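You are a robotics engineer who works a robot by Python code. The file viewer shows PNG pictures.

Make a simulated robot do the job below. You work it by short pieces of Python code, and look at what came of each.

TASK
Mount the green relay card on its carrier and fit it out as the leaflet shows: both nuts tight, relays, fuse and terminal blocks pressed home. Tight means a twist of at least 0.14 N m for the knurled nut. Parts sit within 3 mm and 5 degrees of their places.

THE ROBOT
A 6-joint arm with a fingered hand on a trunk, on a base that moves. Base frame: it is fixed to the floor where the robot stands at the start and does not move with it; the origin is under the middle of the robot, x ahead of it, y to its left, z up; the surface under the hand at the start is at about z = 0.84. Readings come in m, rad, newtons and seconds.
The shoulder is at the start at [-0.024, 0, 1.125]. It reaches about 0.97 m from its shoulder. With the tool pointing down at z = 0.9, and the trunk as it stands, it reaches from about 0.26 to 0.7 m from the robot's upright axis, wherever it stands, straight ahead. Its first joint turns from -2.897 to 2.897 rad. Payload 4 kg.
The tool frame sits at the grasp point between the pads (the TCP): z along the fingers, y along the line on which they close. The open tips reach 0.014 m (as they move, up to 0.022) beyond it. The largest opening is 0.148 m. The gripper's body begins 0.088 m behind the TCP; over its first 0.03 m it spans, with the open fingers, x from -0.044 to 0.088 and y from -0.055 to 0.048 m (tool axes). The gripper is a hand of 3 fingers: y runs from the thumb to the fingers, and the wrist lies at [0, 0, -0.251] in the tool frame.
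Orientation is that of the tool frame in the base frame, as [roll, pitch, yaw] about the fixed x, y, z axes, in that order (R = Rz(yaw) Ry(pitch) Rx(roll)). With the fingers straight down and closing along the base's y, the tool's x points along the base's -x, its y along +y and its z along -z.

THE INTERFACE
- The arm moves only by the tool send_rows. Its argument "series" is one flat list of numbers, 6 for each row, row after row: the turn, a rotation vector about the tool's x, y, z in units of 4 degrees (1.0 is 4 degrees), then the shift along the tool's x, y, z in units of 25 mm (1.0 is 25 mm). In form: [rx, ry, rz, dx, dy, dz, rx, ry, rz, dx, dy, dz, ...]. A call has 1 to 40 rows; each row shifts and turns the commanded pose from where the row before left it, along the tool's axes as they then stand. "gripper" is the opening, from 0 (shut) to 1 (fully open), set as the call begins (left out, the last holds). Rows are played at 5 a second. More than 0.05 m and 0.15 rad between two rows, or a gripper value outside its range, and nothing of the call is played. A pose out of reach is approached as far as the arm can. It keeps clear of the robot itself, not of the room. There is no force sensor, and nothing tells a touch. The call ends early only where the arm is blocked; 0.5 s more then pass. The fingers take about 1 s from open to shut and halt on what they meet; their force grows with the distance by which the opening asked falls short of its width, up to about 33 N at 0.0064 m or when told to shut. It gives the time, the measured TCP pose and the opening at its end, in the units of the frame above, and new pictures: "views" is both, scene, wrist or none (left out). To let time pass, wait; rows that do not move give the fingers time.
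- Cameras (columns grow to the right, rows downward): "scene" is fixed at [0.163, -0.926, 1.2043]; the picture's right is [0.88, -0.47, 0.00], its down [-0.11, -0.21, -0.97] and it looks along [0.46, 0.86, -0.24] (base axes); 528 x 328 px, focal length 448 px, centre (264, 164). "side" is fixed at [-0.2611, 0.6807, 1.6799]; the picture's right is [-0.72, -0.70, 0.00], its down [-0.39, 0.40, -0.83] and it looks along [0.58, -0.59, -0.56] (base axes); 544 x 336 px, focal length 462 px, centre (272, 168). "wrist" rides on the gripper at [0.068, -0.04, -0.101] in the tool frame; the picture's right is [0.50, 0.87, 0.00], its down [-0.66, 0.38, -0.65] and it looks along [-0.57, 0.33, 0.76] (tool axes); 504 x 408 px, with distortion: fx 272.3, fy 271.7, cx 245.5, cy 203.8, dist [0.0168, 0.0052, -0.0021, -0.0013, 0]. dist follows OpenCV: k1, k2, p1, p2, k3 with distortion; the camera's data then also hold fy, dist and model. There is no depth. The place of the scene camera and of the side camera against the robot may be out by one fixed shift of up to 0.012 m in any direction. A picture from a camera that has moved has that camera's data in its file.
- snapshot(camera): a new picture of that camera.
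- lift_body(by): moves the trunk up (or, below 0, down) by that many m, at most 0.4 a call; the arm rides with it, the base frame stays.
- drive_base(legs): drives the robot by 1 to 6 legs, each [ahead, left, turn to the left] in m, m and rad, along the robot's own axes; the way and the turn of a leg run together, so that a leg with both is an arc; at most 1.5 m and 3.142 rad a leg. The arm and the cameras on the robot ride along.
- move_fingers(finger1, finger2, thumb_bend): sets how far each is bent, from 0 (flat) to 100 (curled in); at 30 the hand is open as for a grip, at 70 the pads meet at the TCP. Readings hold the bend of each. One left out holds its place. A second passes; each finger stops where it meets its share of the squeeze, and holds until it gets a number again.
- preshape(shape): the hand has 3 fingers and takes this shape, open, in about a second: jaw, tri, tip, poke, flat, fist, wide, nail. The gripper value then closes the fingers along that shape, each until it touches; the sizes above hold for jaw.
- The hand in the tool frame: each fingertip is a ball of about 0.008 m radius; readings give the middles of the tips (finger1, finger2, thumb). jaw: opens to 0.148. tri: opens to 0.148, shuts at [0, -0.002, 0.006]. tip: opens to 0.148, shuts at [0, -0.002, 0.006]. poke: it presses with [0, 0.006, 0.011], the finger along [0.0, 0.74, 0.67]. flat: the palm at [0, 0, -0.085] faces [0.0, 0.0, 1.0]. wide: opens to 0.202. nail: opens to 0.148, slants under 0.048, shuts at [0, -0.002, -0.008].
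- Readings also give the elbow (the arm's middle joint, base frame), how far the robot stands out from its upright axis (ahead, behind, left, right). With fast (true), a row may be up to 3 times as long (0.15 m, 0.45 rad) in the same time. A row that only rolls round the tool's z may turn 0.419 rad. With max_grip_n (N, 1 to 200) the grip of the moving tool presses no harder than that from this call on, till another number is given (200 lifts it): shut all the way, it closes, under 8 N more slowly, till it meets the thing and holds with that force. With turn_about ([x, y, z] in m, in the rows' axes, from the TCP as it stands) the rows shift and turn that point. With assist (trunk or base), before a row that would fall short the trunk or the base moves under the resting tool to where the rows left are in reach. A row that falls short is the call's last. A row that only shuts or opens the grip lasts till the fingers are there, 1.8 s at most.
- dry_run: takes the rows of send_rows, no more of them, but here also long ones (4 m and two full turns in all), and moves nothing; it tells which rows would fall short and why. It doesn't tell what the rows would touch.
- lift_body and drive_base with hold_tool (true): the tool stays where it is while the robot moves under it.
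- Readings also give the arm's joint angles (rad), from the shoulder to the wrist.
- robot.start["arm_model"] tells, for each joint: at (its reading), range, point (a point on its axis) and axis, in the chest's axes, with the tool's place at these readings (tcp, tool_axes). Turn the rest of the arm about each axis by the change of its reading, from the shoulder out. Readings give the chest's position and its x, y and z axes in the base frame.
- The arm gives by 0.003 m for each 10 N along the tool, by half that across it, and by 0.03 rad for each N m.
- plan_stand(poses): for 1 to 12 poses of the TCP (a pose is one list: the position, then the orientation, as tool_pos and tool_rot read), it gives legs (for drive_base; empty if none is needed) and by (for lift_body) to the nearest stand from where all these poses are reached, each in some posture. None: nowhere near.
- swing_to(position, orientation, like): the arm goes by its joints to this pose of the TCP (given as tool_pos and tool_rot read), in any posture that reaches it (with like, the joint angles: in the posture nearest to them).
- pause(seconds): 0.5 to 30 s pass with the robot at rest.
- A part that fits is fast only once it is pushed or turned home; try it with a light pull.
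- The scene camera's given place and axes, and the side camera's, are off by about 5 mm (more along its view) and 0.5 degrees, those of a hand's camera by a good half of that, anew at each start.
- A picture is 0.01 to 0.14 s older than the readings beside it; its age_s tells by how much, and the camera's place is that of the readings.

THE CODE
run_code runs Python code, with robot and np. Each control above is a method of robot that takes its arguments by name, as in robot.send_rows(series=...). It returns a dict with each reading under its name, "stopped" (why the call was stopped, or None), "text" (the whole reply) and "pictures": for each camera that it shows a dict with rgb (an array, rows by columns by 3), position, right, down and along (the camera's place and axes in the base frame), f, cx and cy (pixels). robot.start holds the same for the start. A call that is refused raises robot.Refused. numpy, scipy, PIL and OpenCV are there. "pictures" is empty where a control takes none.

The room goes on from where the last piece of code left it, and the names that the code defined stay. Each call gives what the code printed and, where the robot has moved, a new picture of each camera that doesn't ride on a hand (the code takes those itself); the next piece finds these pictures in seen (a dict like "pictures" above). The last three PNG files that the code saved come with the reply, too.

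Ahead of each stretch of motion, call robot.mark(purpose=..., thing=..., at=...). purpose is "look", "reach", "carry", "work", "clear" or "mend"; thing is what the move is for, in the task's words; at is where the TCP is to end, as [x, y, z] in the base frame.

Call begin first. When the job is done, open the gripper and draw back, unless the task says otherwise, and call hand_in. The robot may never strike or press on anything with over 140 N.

Request:
begin()

```text
The code runs in /workdir/runs/start0.
time: 0.0
tool_pos: [0.3854, -0.0253, 1.1572]
tool_rot: [-3.14, 0.0, 3.14]
grip_width: 0.1477
shape: jaw
bend: [30.0, 30.0, 30.0]
fingertips: [[0.0711, 0.041, 0.0061], [-0.0712, 0.0407, 0.0066], [-0.0001, -0.0822, 0.0062]]
joint angles: [0.068, -0.038, 0.0, 1.84, 0.01, 1.208, -1.642]
elbow: [0.0478, -0.0015, 1.4963]
trunk travel left (down, up): [-0.275, 0.042]
robot x, y, heading: [-0.0055, 0.0023, 0.002]
stands out: [0.467, 0.278, 0.353, 0.26]
chest position: [-0.0541, -0.0002, 1.1298]
chest axes: [[0.9912, 0.0, -0.1322], [0.0, 1.0, 0.0], [0.1322, 0.0, 0.9912]]
at 0 s; pictures: scene, side
```

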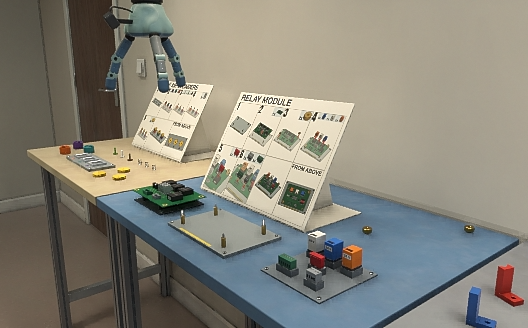

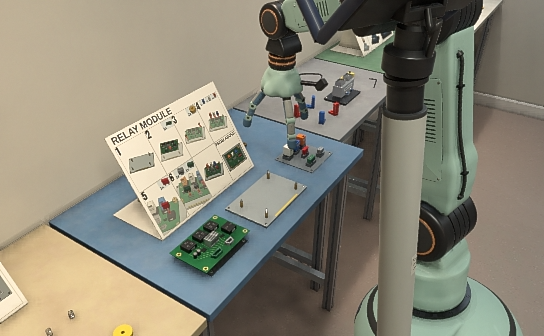

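```python
import numpy as np, cv2
from PIL import Image
print(robot.start.keys())
print(robot.start['text'])
print(robot.start['arm_model'])
def save(img,name,box=None,s=1):
    im=Image.fromarray(img)
    if box: im=im.crop(box)
    im=im.resize((int(im.width*s),int(im.height*s)),Image.BICUBIC)
    im.save(name)
P0=robot.start['pictures']
for k,v in P0.items(): print(k,{a:b for a,b in v.items() if a!='rgb'})
w=robot.snapshot(camera='wrist')
print(w['text'])
W0=w['pictures']['wrist']
print({a:b for a,b in W0.items() if a!='rgb'})
save(W0['rgb'],'w0.png',s=2)
save(P0['scene']['rgb'],'s0.png',(120,80,400,320),4)
save(P0['side']['rgb'],'d0.png',(100,70,360,290),4)
```

```text
dict_keys(['stopped', 'text', 'time', 'tool_pos', 'tool_rot', 'grip_width', 'shape', 'bend', 'fingertips', 'joint angles', 'elbow', 'trunk travel left (down, up)', 'robot x, y, heading', 'stands out', 'chest position', 'chest axes', 'pictures', 'arm_model'])
time: 0.0
tool_pos: [0.3854, -0.0253, 1.1572]
tool_rot: [-3.14, 0.0, 3.14]
grip_width: 0.1477
shape: jaw
bend: [30.0, 30.0, 30.0]
fingertips: [[0.0711, 0.041, 0.0061], [-0.0712, 0.0407, 0.0066], [-0.0001, -0.0822, 0.0062]]
joint angles: [0.068, -0.038, 0.0, 1.84, 0.01, 1.208, -1.642]
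elbow: [0.0478, -0.0015, 1.4963]
trunk travel left (down, up): [-0.275, 0.042]
robot x, y, heading: [-0.0055, 0.0023, 0.002]
stands out: [0.467, 0.278, 0.353, 0.26]
chest position: [-0.0541, -0.0002, 1.1298]
chest axes: [[0.9912, 0.0, -0.1322], [0.0, 1.0, 0.0], [0.1322, 0.0, 0.9912]]
{'at': [0.06859, -0.0377, 0.0, 1.83993, 0.00977, 1.2069, -1.64235], 'range': [[-2.86234, 2.86234], [-1.46608, 2.05949], [0.0, 0.0], [0.03491, 2.56563], [-2.86234, 2.86234], [-2.00713, 2.00713], [-3.00197, 3.00197]], 'point': [[0.03, 0.0, -0.1675], [0.03, 0.0, 0.0], [0.0258, 0.0003, 0.1122], [0.0538, -0.0016, 0.3756], [0.1699, -0.0096, 0.3872], [0.3981, -0.0253, 0.3333], [0.4074, -0.0253, 0.2639]], 'axis': [[0.0, 0.0, -1.0], [0.0686, 0.9976, 0.0], [0.0, 0.0, 0.0], [0.0686, 0.9976, 0.0], [0.971, -0.0668, -0.2294], [0.0708, 0.9974, 0.0095], [0.1324, 0.0, -0.9912]], 'slides': [False, False, False, False, False, False, False], 'tcp': [0.4313, -0.0253, 0.0848], 'tool_axes': [[-0.9912, 0.0, -0.1324], [0.0, 1.0, 0.0], [0.1324, 0.0, -0.9912]]}
scene {'position': array([ 0.163 , -0.926 ,  1.2043]), 'right': array([ 0.882 , -0.4713,  0.    ]), 'down': array([-0.1128, -0.2111, -0.9709]), 'along': array([ 0.4576,  0.8563, -0.2393]), 'f': 448.3, 'cx': 264.0, 'cy': 164.0, 'age_s': 0.044}
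wrist {'position': array([ 0.3164, -0.0655,  1.2572]), 'right': array([-4.985e-01,  8.669e-01, -3.000e-04]), 'down': array([0.6564, 0.3776, 0.6531]), 'along': array([ 0.5663,  0.3254, -0.7572]), 'f': 272.3, 'cx': 245.5, 'cy': 203.8, 'fy': 271.7, 'dist': array([ 0.0168,  0.0052, -0.0021, -0.0013,  0.    ]), 'model': 'radial', 'age_s': 0.039}
side {'position': array([-0.2611,  0.6807,  1.6799]), 'right': array([-0.7166, -0.6975,  0.    ]), 'down': array([-0.3898,  0.4004, -0.8293]), 'along': array([ 0.5785, -0.5943, -0.5588]), 'f': 461.6, 'cx': 272.0, 'cy': 168.0, 'age_s': 0.042}
taken
{'position': array([ 0.3164, -0.0655,  1.2572]), 'right': array([-4.985e-01,  8.669e-01, -3.000e-04]), 'down': array([0.6564, 0.3776, 0.6531]), 'along': array([ 0.5663,  0.3254, -0.7572]), 'f': 272.3, 'cx': 245.5, 'cy': 203.8, 'fy': 271.7, 'dist': array([ 0.0168,  0.0052, -0.0021, -0.0013,  0.    ]), 'model': 'radial', 'age_s': 0.039}
at 0 s; pictures: w0.png, s0.png, d0.png
```

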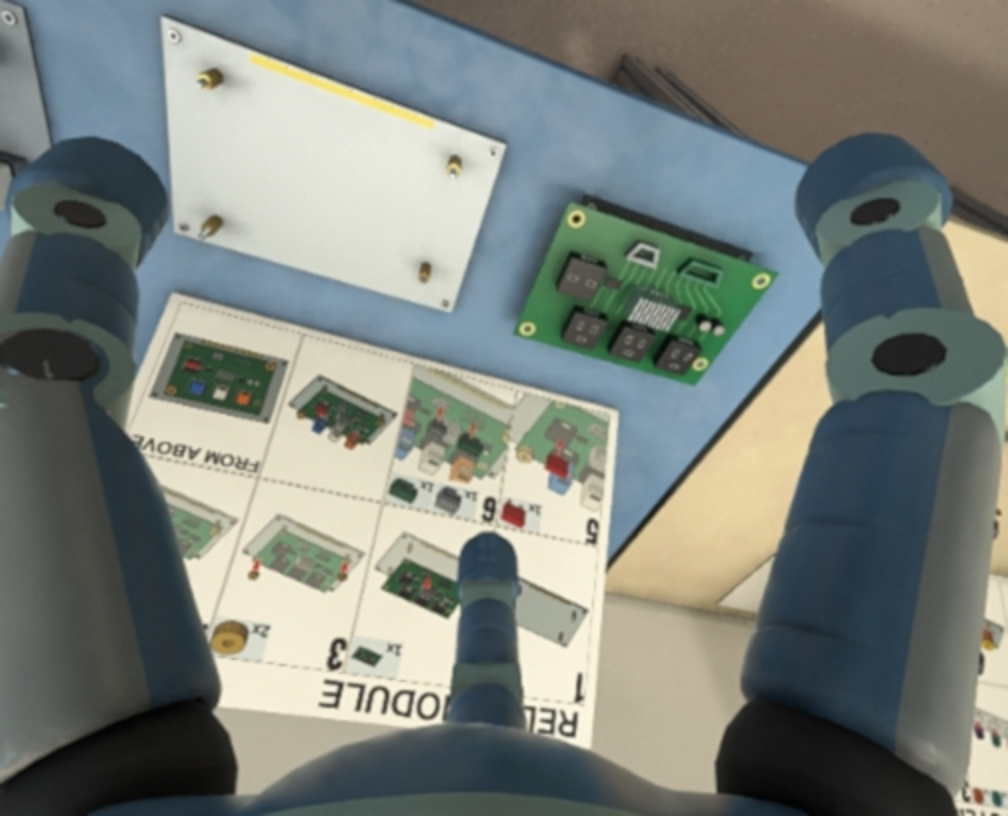

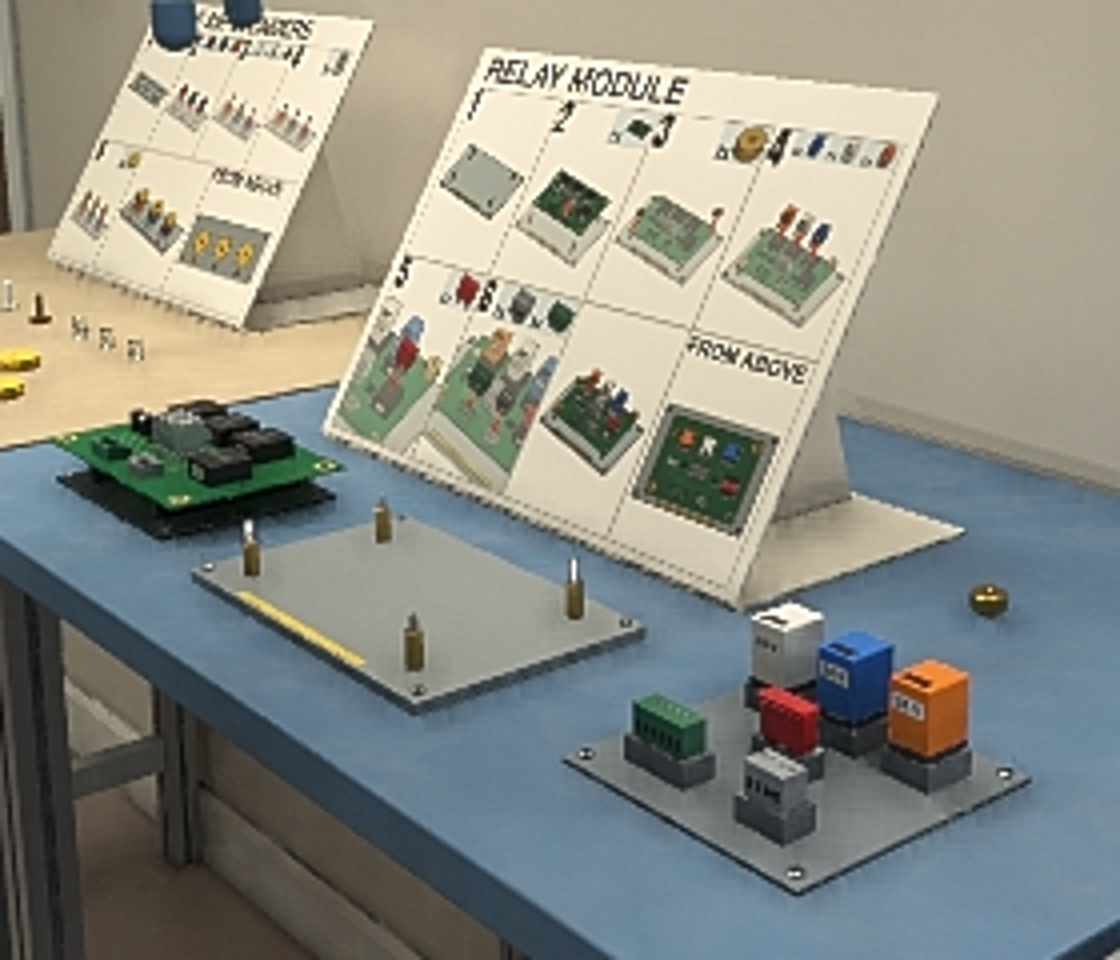

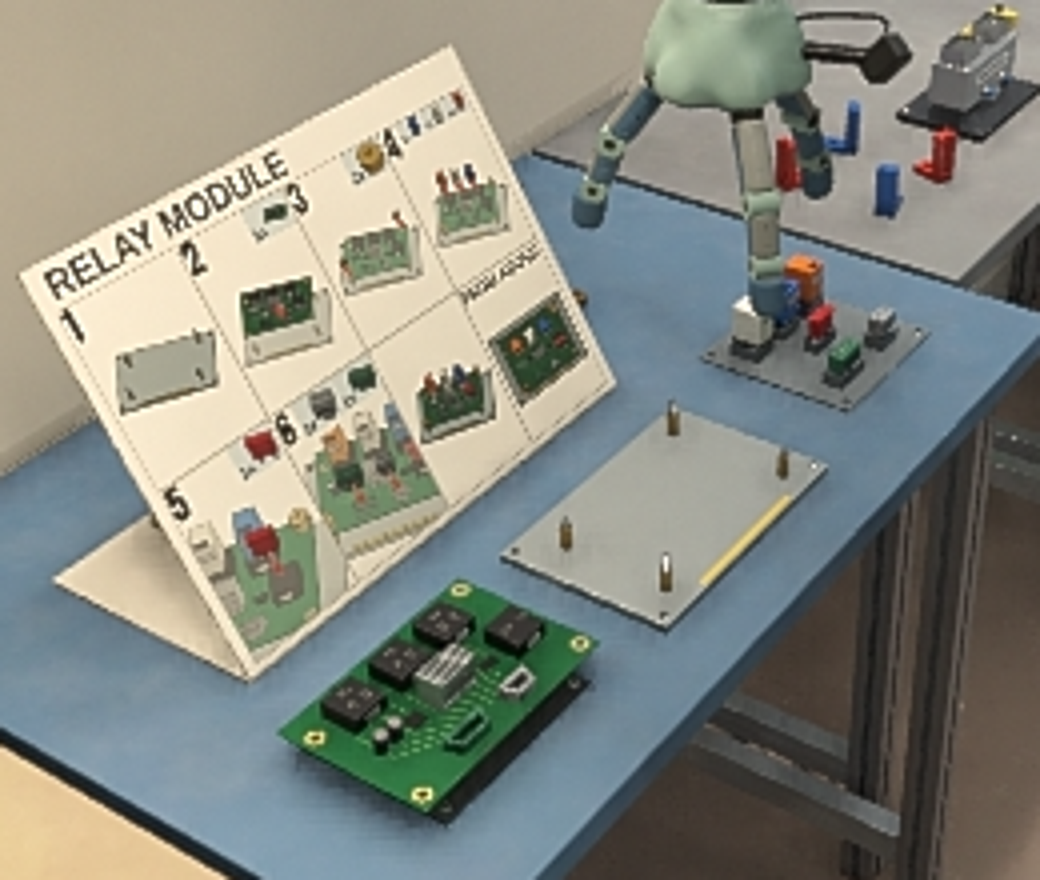

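```python
from scipy.spatial.transform import Rotation as Rot
def avg(cam,n=6):
    ps=[robot.snapshot(camera=cam)['pictures'][cam] for i in range(n)]
    p=dict(ps[-1]); p['rgb']=np.clip(np.mean([q['rgb'].astype(float) for q in ps],0)+.5,0,255).astype(np.uint8)
    return p
def Kd(p):
    K=np.array([[p['f'],0,p['cx']],[0,p.get('fy',p['f']),p['cy']],[0,0,1.]])
    return K,np.array(p.get('dist',np.zeros(5)),float)
def Rc(p):
    M=np.array([p['right'],p['down'],p['along']],float).T
    u,s,vt=np.linalg.svd(M); return u@vt
def ray(p,uv):
    K,d=Kd(p)
    x=cv2.undistortPoints(np.array(uv,float).reshape(1,1,2),K,d).ravel()
    v=Rc(p)@np.array([x[0],x[1],1]); return v/np.linalg.norm(v)
def onz(p,uv,z):
    v=ray(p,uv); o=np.array(p['position']); return o+v*(z-o[2])/v[2]
def proj(p,X):
    K,d=Kd(p); X=np.array(X,float).reshape(-1,3)
    Y=(X-p['position'])@Rc(p)
    return cv2.projectPoints(Y,np.zeros(3),np.zeros(3),K,d)[0].reshape(-1,2)
def tri(*obs):
    A=np.zeros((3,3));b=np.zeros(3)
    for p,uv in obs:
        v=ray(p,uv);M=np.eye(3)-np.outer(v,v);A+=M;b+=M@p['position']
    X=np.linalg.solve(A,b)
    return X,[np.round(proj(p,X)[0]-uv,1) for p,uv in obs]
def zoom(p,name,box,s,grid=10,pts=None):
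    img=p['rgb'] if isinstance(p,dict) else p
    x0,y0,x1,y1=box
    M=np.array([[1/s,0,x0+0.5/s-0.5],[0,1/s,y0+0.5/s-0.5]])
    im=cv2.warpAffine(img,M,(int((x1-x0)*s),int((y1-y0)*s)),flags=cv2.INTER_CUBIC|cv2.WARP_INVERSE_MAP)
    im=np.ascontiguousarray(im)
    if grid:
        for x in range((x0//grid+1)*grid,x1,grid):
            X=int((x-x0+.5)*s); cv2.line(im,(X,0),(X,8),(255,255,0),1); cv2.putText(im,str(x),(X-12,20),0,0.38,(255,255,0),1)
        for y in range((y0//grid+1)*grid,y1,grid):
            Y=int((y-y0+.5)*s); cv2.line(im,(0,Y),(8,Y),(255,255,0),1); cv2.putText(im,str(y),(10,Y+4),0,0.38,(255,255,0),1)
    if pts is not None:
        for u,v in pts:
            cv2.drawMarker(im,(int(round((u-x0+.5)*s-.5)),int(round((v-y0+.5)*s-.5))),(255,0,255),cv2.MARKER_CROSS,9,1)
    if name: Image.fromarray(im).save(name)
    return im
S0=avg('scene');D0=avg('side');W0=avg('wrist')
# rectify leaflet
def rect(p,c,name,size=(1400,1000)):
    H=cv2.getPerspectiveTransform(np.float32(c),np.float32([[0,0],[size[0],0],[size[0],size[1]],[0,size[1]]]))
    Image.fromarray(cv2.warpPerspective(p['rgb'],H,size,flags=cv2.INTER_LANCZOS4)).save(name)
rect(S0,[(241,91.5),(354,102.5),(304.5,231),(200,187.5)],'a.png')
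rect(D0,[(104.5,138),(212.5,80.5),(253.5,166),(161.5,240)],'b.png')
Image.fromarray(cv2.rotate(zoom(W0,None,(50,135,320,385),4.5,0),cv2.ROTATE_180)).save('c.png')
```

```text
at 0 s; pictures: a.png, b.png, c.png
```

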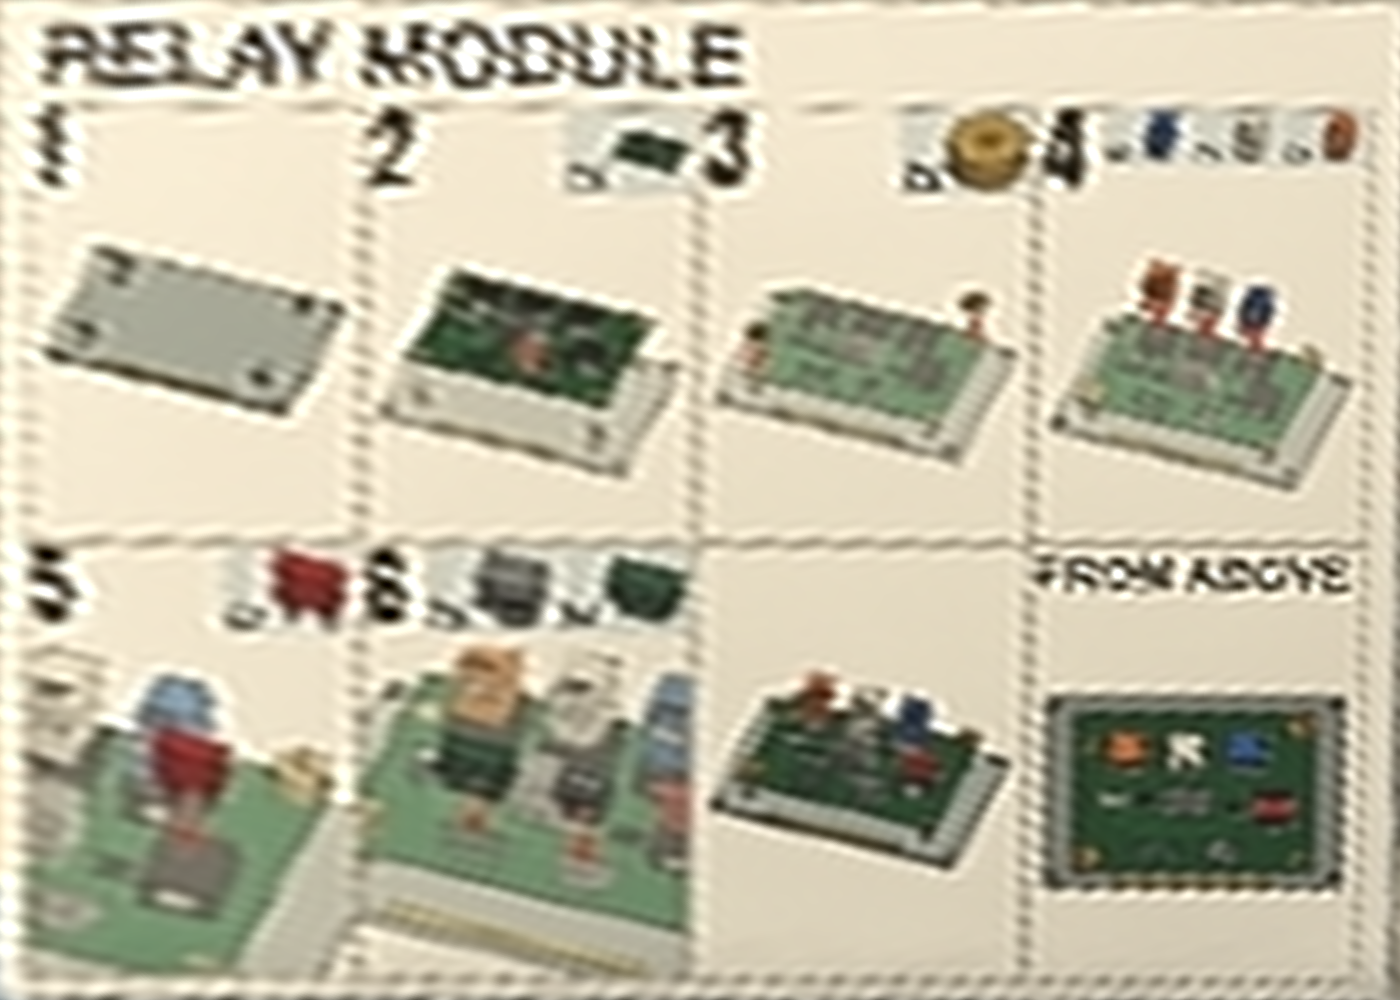

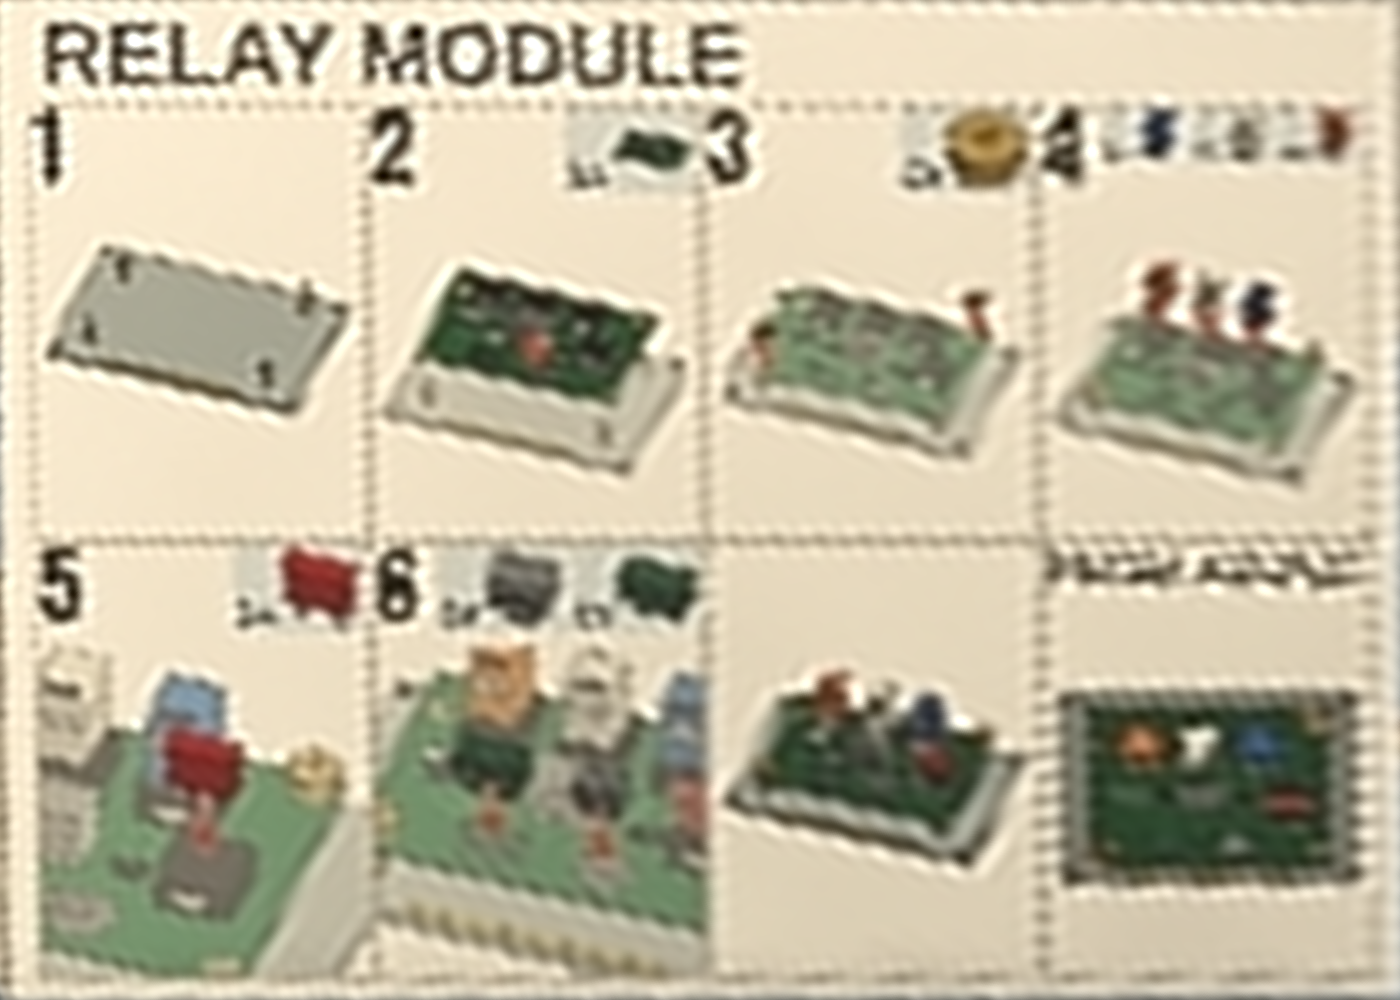

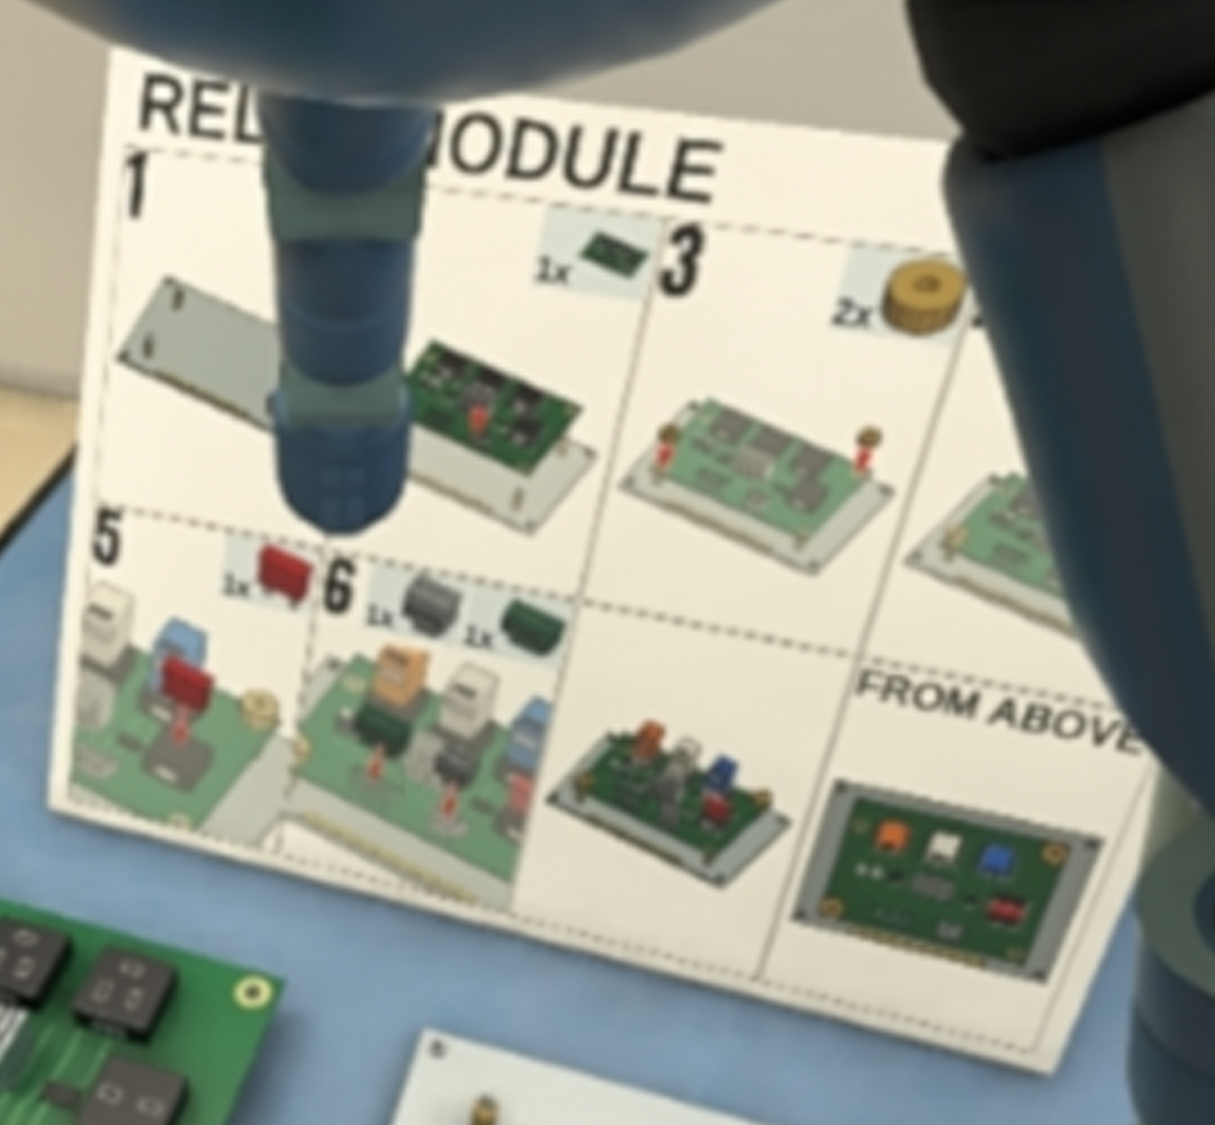

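```python
zoom(W0,'a.png',(250,85,400,200),8)
zoom(S0,'b.png',(125,170,290,265),8)
zoom(D0,'c.png',(160,160,315,285),8)
```

```text
at 0 s; pictures: a.png, b.png, c.png
```

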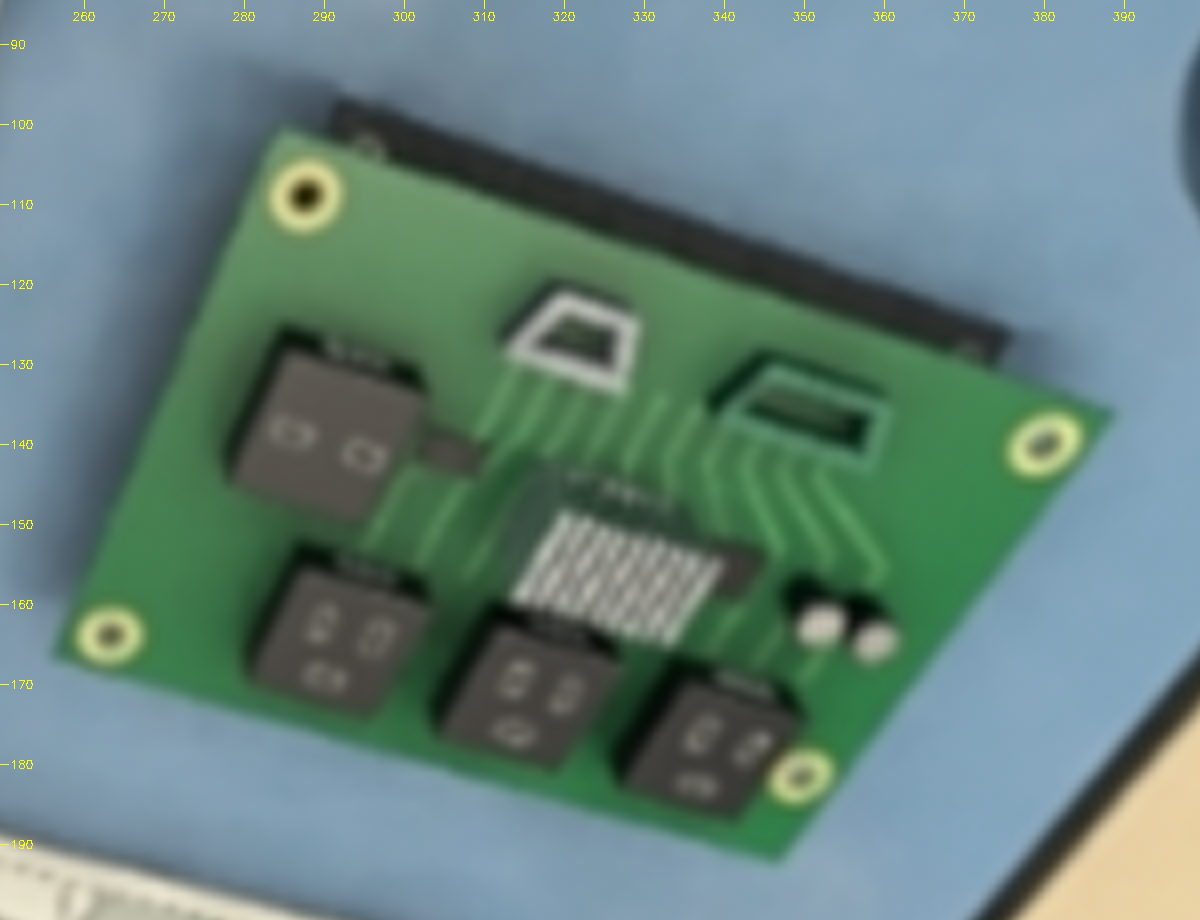

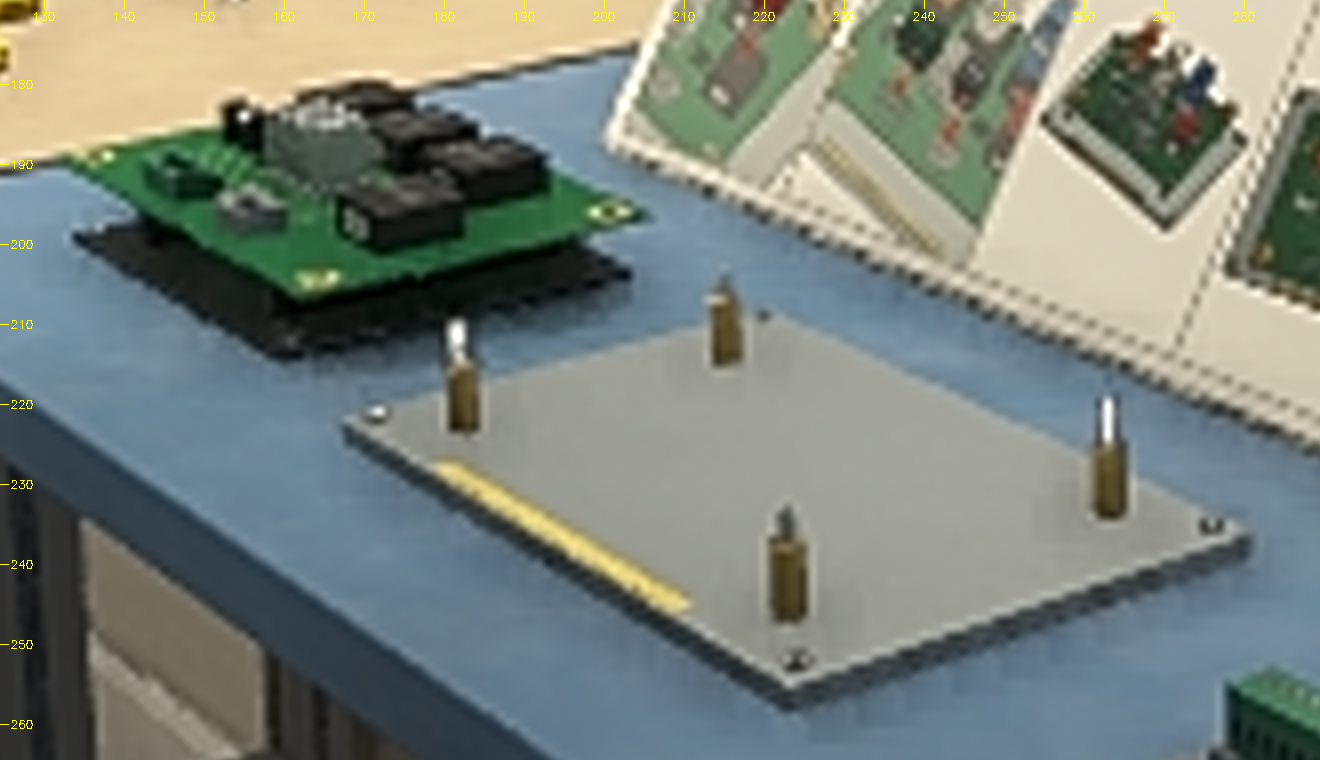

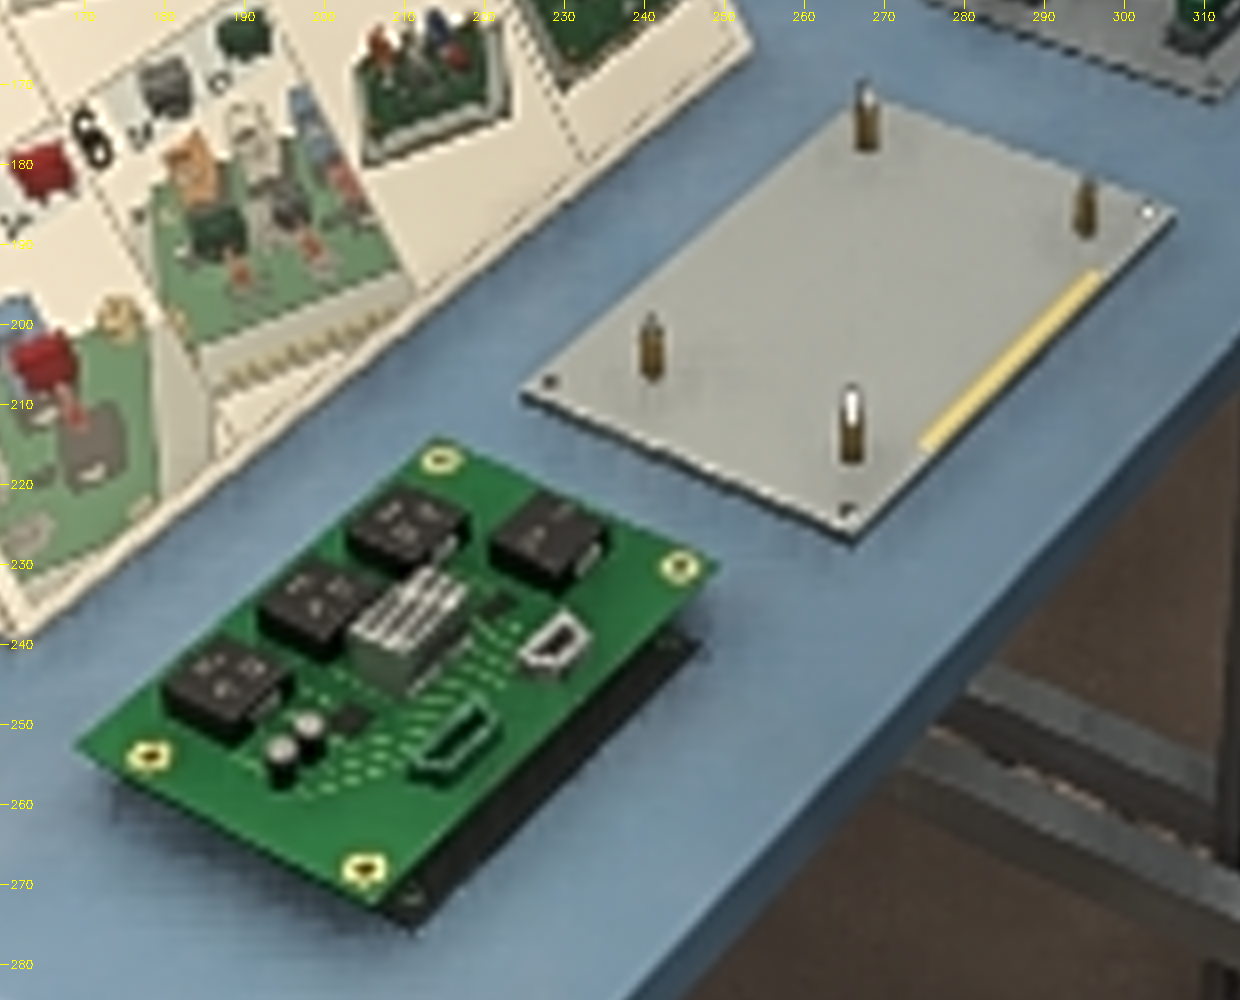

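```python
zoom(W0,'a.png',(70,0,260,165),6)
zoom(S0,'b.png',(255,215,385,310),10)
zoom(D0,'c.png',(235,120,340,180),12)
```

```text
at 0 s; pictures: a.png, b.png, c.png
```

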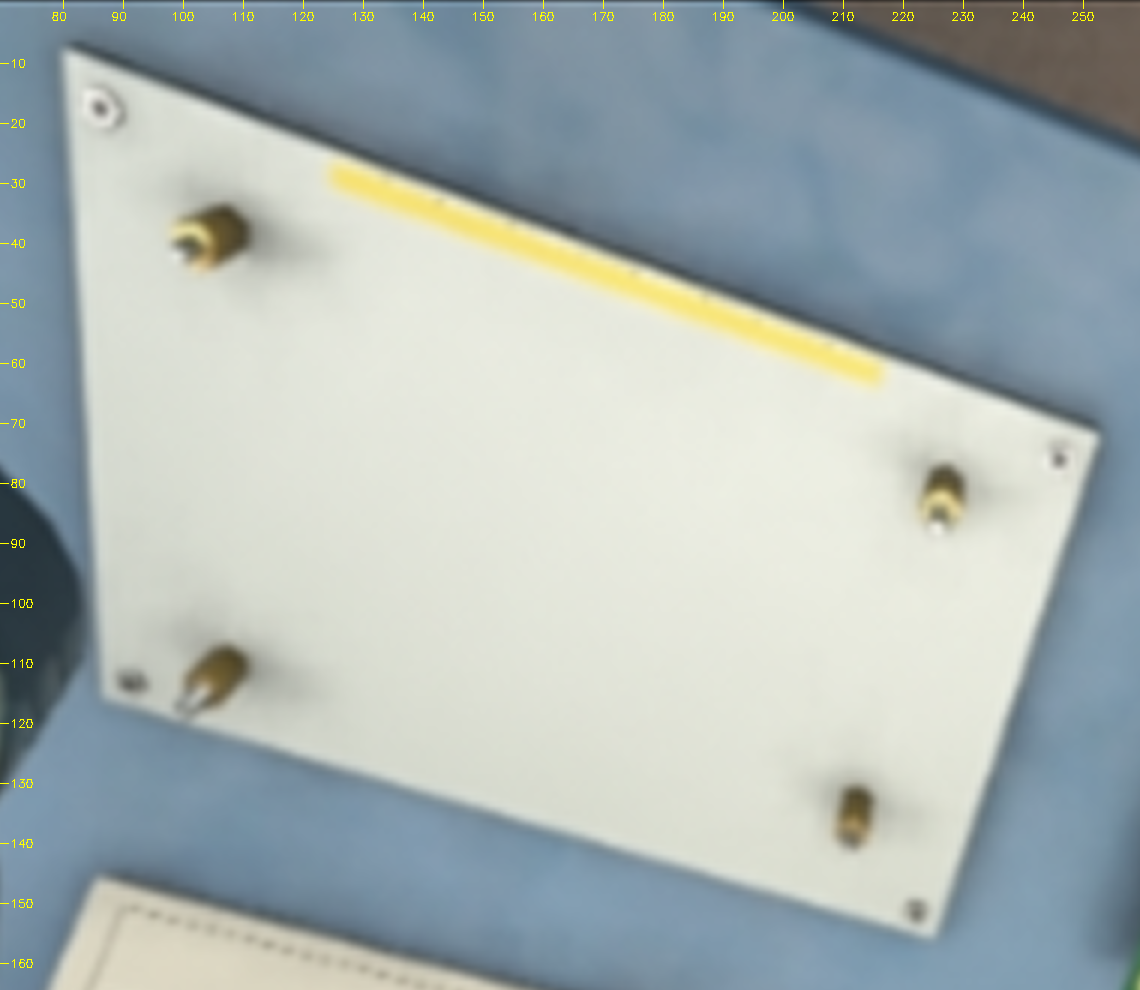

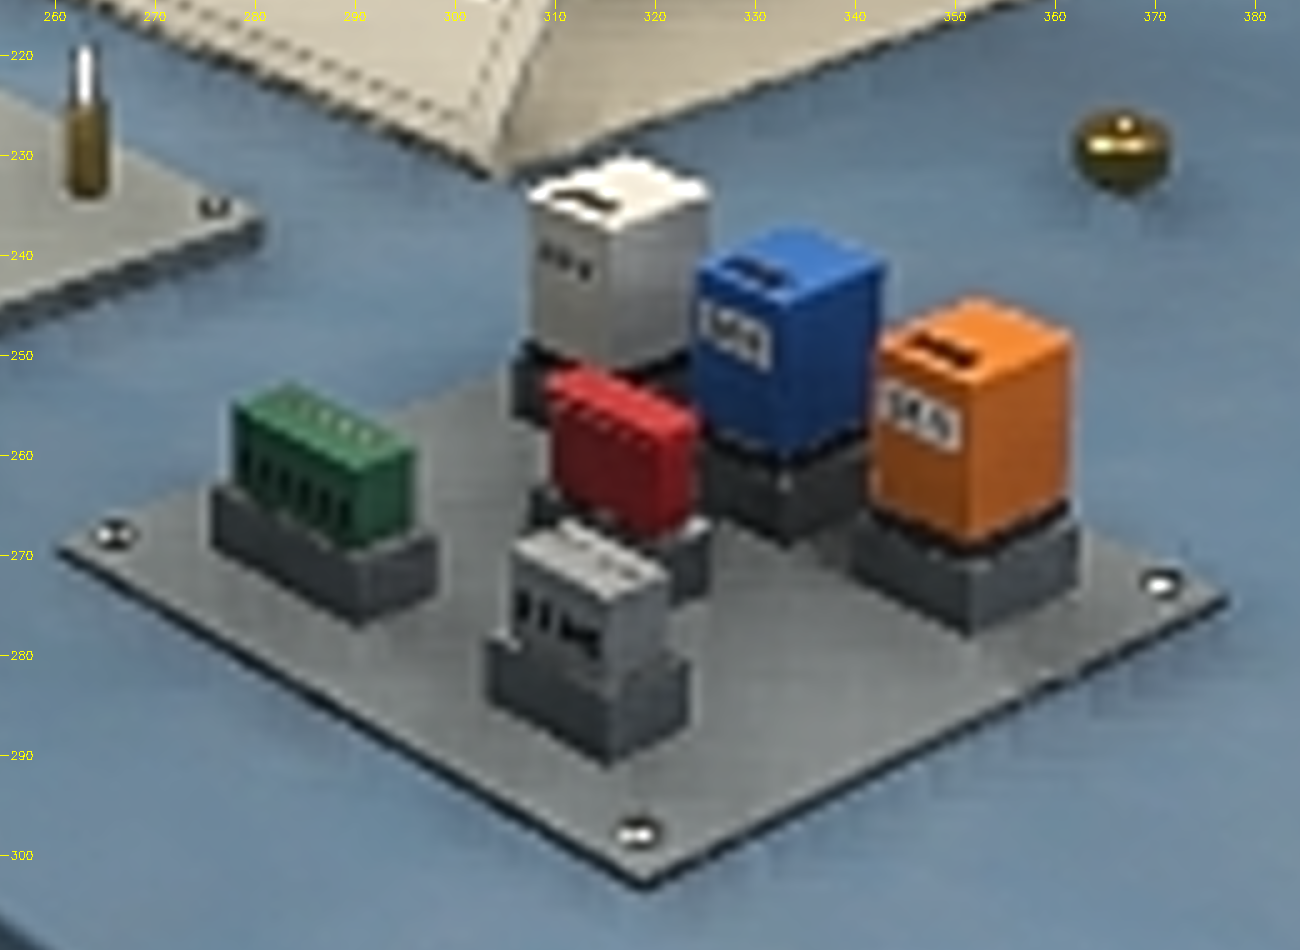

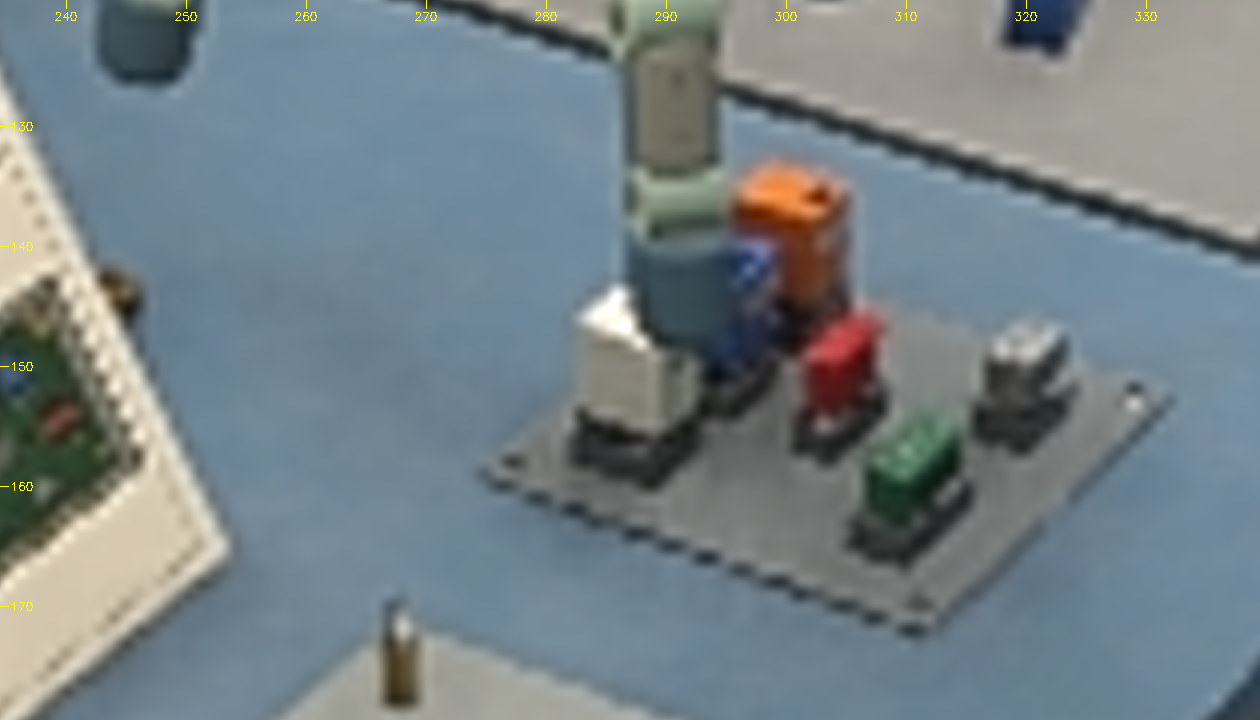

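```python
np.set_printoptions(precision=4,suppress=True,linewidth=150)
def Z(x0,y0,s): return lambda X,Y:(x0+X/s-.5,y0+Y/s-.5)
wa=Z(250,85,8); sb=Z(125,170,8); dc=Z(160,160,8); wb=Z(70,0,6); st=Z(255,215,10); dt=Z(235,120,12)
obs0={
'hFR':dict(w=wa(305,196),s=sb(318,279),d=dc(679,566)),
'hFL':dict(w=wa(1044,445),s=sb(95,157),d=dc(365,868)),
'hBR':dict(w=wa(109,636),s=sb(609,211),d=dc(440,459)),
'hBL':dict(w=wa(800,777),d=dc(150,755)),
'cFR':dict(w=wa(283,127),s=sb(298,297),d=dc(720,566)),
'cFL':dict(w=wa(1116,412),s=sb(58,160),d=dc(372,903)),
'cBR':dict(w=wa(52,655),s=sb(654,213),d=dc(437,435)),
'cBL':dict(w=wa(780,863),d=dc(74,744)),
'scFR':dict(w=wb(101,107),s=sb(796,659),d=dc(1147,211)),
'scFL':dict(w=wb(1059,457),s=sb(376,412),d=dc(847,511)),
'scBR':dict(w=wb(131,682),s=sb(1211,524)),
'scBL':dict(w=wb(916,910),s=sb(764,316),d=dc(550,382)),
'pFR':dict(w=wb(62,47),s=sb(790,686),d=dc(1178,211)),
'pFL':dict(w=wb(1102,434),s=sb(343,420),d=dc(851,536)),
'pBR':dict(w=wb(103,697),s=sb(1252,531)),
'pBL':dict(w=wb(935,939),s=sb(768,308),d=dc(520,389)),
'tFL':dict(w=wb(937,526),s=sb(457,321),d=dc(852,388)),
'tBR':dict(w=wb(184,709),s=sb(1107,398),d=dc(865,82)),
'tFR':dict(w=wb(180,254),s=sb(786,508),d=dc(1087,178)),
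'tBL':dict(w=wb(851,841),s=sb(724,277),d=dc(651,315)),
'trFL':dict(s=st(114,534),d=dt(918,602)),
'trFR':dict(s=st(636,832),d=dt(1134,397)),
'nut1':dict(s=st(1122,150),d=dt(116,293)),
'leafR':dict(s=st(497,180),d=dt(230,548),w=wb(97,876)),
}
cams=dict(w=W0,s=S0,d=D0)
for k,o in obs0.items():
    X,e=tri(*[(cams[c],uv) for c,uv in o.items()]); print(k,X,e)
print(onz(S0,(469,229),0.845))
zoom(S0,'a.png',(440,210,500,250),16)
```

```text
hFR [0.428  0.07   0.8592] [array([-0.8,  4.3]), array([-0.2, -0.1]), array([1.9, 1.1])]
hFL [0.3971 0.2283 0.8586] [array([-2.1,  4.1]), array([-0.8, -0.2]), array([1.9, 1.4])]
hBR [0.5269 0.0903 0.8589] [array([-0.2,  3.4]), array([0.1, 0.1]), array([1.7, 1.2])]
hBL [0.4807 0.2456 0.8596] [array([-0.6,  3.2]), array([1.9, 1.5])]
cFR [0.4194 0.0595 0.8582] [array([-0.5,  4.2]), array([-0.1, -0.1]), array([2., 1.])]
cFL [0.3857 0.2353 0.8575] [array([-2.7,  4.3]), array([-1.1, -0.2]), array([1.8, 1.3])]
cBR [0.5382 0.0823 0.8584] [array([-0.3,  3.6]), array([-0.1,  0.2]), array([1.7, 1.2])]
cBL [0.5016 0.2595 0.8596] [array([-0.5,  3.1]), array([1.8, 1.6])]
scFR [ 0.4628 -0.2077  0.8442] [array([3.1, 5.8]), array([ 0.4, -0.1]), array([2.1, 0.2])]
scFL [ 0.4225 -0.0034  0.8427] [array([0.1, 4.9]), array([-0.2,  0.2]), array([2. , 0.6])]
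scBR [ 0.5846 -0.1863  0.845 ] [array([-0.4,  0.6]), array([-0.5,  0.4])]
scBL [0.5495 0.0216 0.8414] [array([0. , 3.6]), array([-0.1,  0.3]), array([1.7, 0.9])]
pFR [ 0.4565 -0.2173  0.8425] [array([2.6, 5.5]), array([0.1, 0. ]), array([1.8, 0.1])]
pFL [0.4143 0.0029 0.8399] [array([-0.4,  5.2]), array([-0.5,  0.2]), array([2. , 0.7])]
pBR [ 0.5933 -0.1922  0.8435] [array([-0.4,  0.6]), array([-0.4,  0.3])]
pBL [0.5553 0.0311 0.8403] [array([0.2, 3.2]), array([0.1, 0.2]), array([1.6, 0.9])]
tFL [ 0.441  -0.0247  0.8735] [array([0.3, 4.6]), array([0.1, 0. ]), array([2. , 0.8])]
tBR [ 0.5699 -0.1618  0.874 ] [array([1.9, 4. ]), array([0.5, 0.1]), array([1.9, 0.5])]
tFR [ 0.4717 -0.1812  0.8697] [array([2.9, 5.3]), array([0.2, 0.3]), array([ 1.9, -0.1])]
tBL [ 0.5258 -0.0078  0.8673] [array([-0.1,  4. ]), array([0.1, 0. ]), array([1.8, 1.2])]
trFL [ 0.5076 -0.2916  0.8402] [array([ 0.9, -1.1]), array([0.4, 0.6])]
trFR [ 0.5322 -0.4155  0.8392] [array([ 0.9, -1.1]), array([0.3, 0.5])]
nut1 [ 0.7749 -0.2453  0.8447] [array([ 0.7, -1. ]), array([0.3, 0.7])]
leafR [ 0.6576 -0.1843  0.8374] [array([ 0.7, -0.5]), array([1.6, 1.1]), array([0.9, 2.9])]
[ 0.9613 -0.3492  0.845 ]
at 0 s; pictures: a.png
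```

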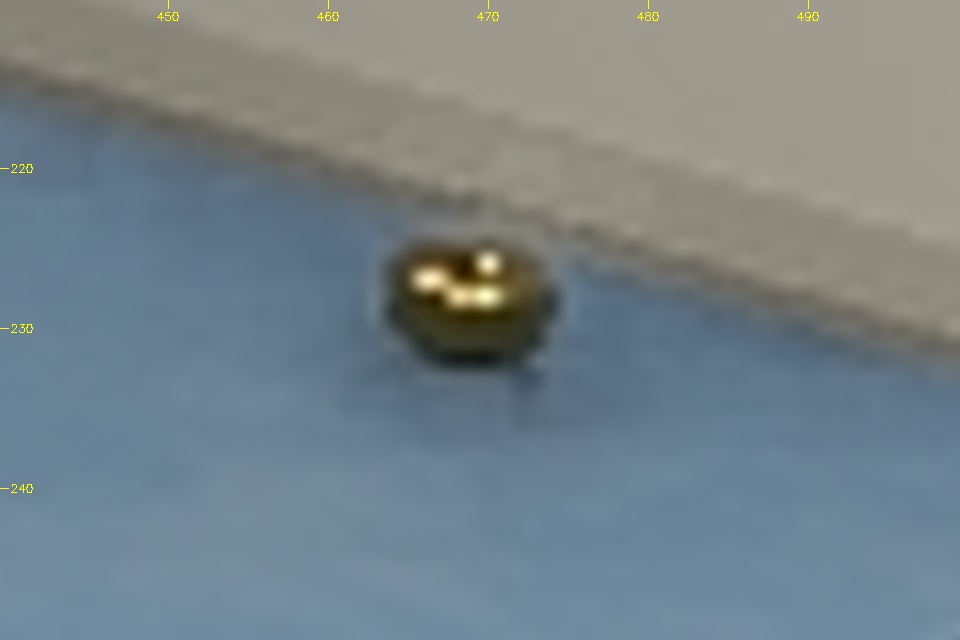

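```python
print({k:v for k,v in robot.start.items() if k not in('pictures','text','arm_model')})
r=robot.snapshot(camera='wrist'); print(r.keys())
print(repr(W0['position']),W0['right'].tolist(),W0['down'].tolist())
for pos in ([0.961,-0.349,0.85],[0.775,-0.245,0.85],[0.55,-0.4,0.87],[0.44,-0.02,0.87]):
    try:
        print(pos,robot.plan_stand(poses=[pos+[np.pi,0,np.pi]])['text'])
    except Exception as e: print(e)
print(robot.plan_stand(poses=[p+[np.pi,0,np.pi] for p in ([0.961,-0.349,0.85],[0.775,-0.245,0.85],[0.55,-0.4,0.87],[0.44,-0.02,0.87])])['text'])
save(S0['rgb'],'a.png',s=2.5); save(D0['rgb'],'b.png',s=2.5)
```

```text
{'stopped': None, 'time': 0.0, 'tool_pos': [0.3854, -0.0253, 1.1572], 'tool_rot': [-3.14, 0.0, 3.14], 'grip_width': 0.1477, 'shape': 'jaw', 'bend': [30.0, 30.0, 30.0], 'fingertips': [[0.0711, 0.041, 0.0061], [-0.0712, 0.0407, 0.0066], [-0.0001, -0.0822, 0.0062]], 'joint angles': [0.068, -0.038, 0.0, 1.84, 0.01, 1.208, -1.642], 'elbow': [0.0478, -0.0015, 1.4963], 'trunk travel left (down, up)': [-0.275, 0.042], 'robot x, y, heading': [-0.0055, 0.0023, 0.002], 'stands out': [0.467, 0.278, 0.353, 0.26], 'chest position': [-0.0541, -0.0002, 1.1298], 'chest axes': [[0.9912, 0.0, -0.1322], [0.0, 1.0, 0.0], [0.1322, 0.0, 0.9912]]}
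dict_keys(['stopped', 'text', 'taken', 'pictures'])
array([ 0.3164, -0.0655,  1.2572]) [-0.4985, 0.8669, -0.0003] [0.6564, 0.3776, 0.6531]
[0.961, -0.349, 0.85] legs: [[0.45, -0.15, 0.0], [0.0, 0.0, 0.524]]
by: -0.2
[0.775, -0.245, 0.85] legs: [[0.225, -0.15, 0.0]]
by: 0.0
[0.55, -0.4, 0.87] legs: [[0.075, -0.15, 0.0]]
by: 0.0
[0.44, -0.02, 0.87] legs: []
by: 0.0
legs: None
by: None
at 0 s; pictures: scene, side, a.png, b.png
```

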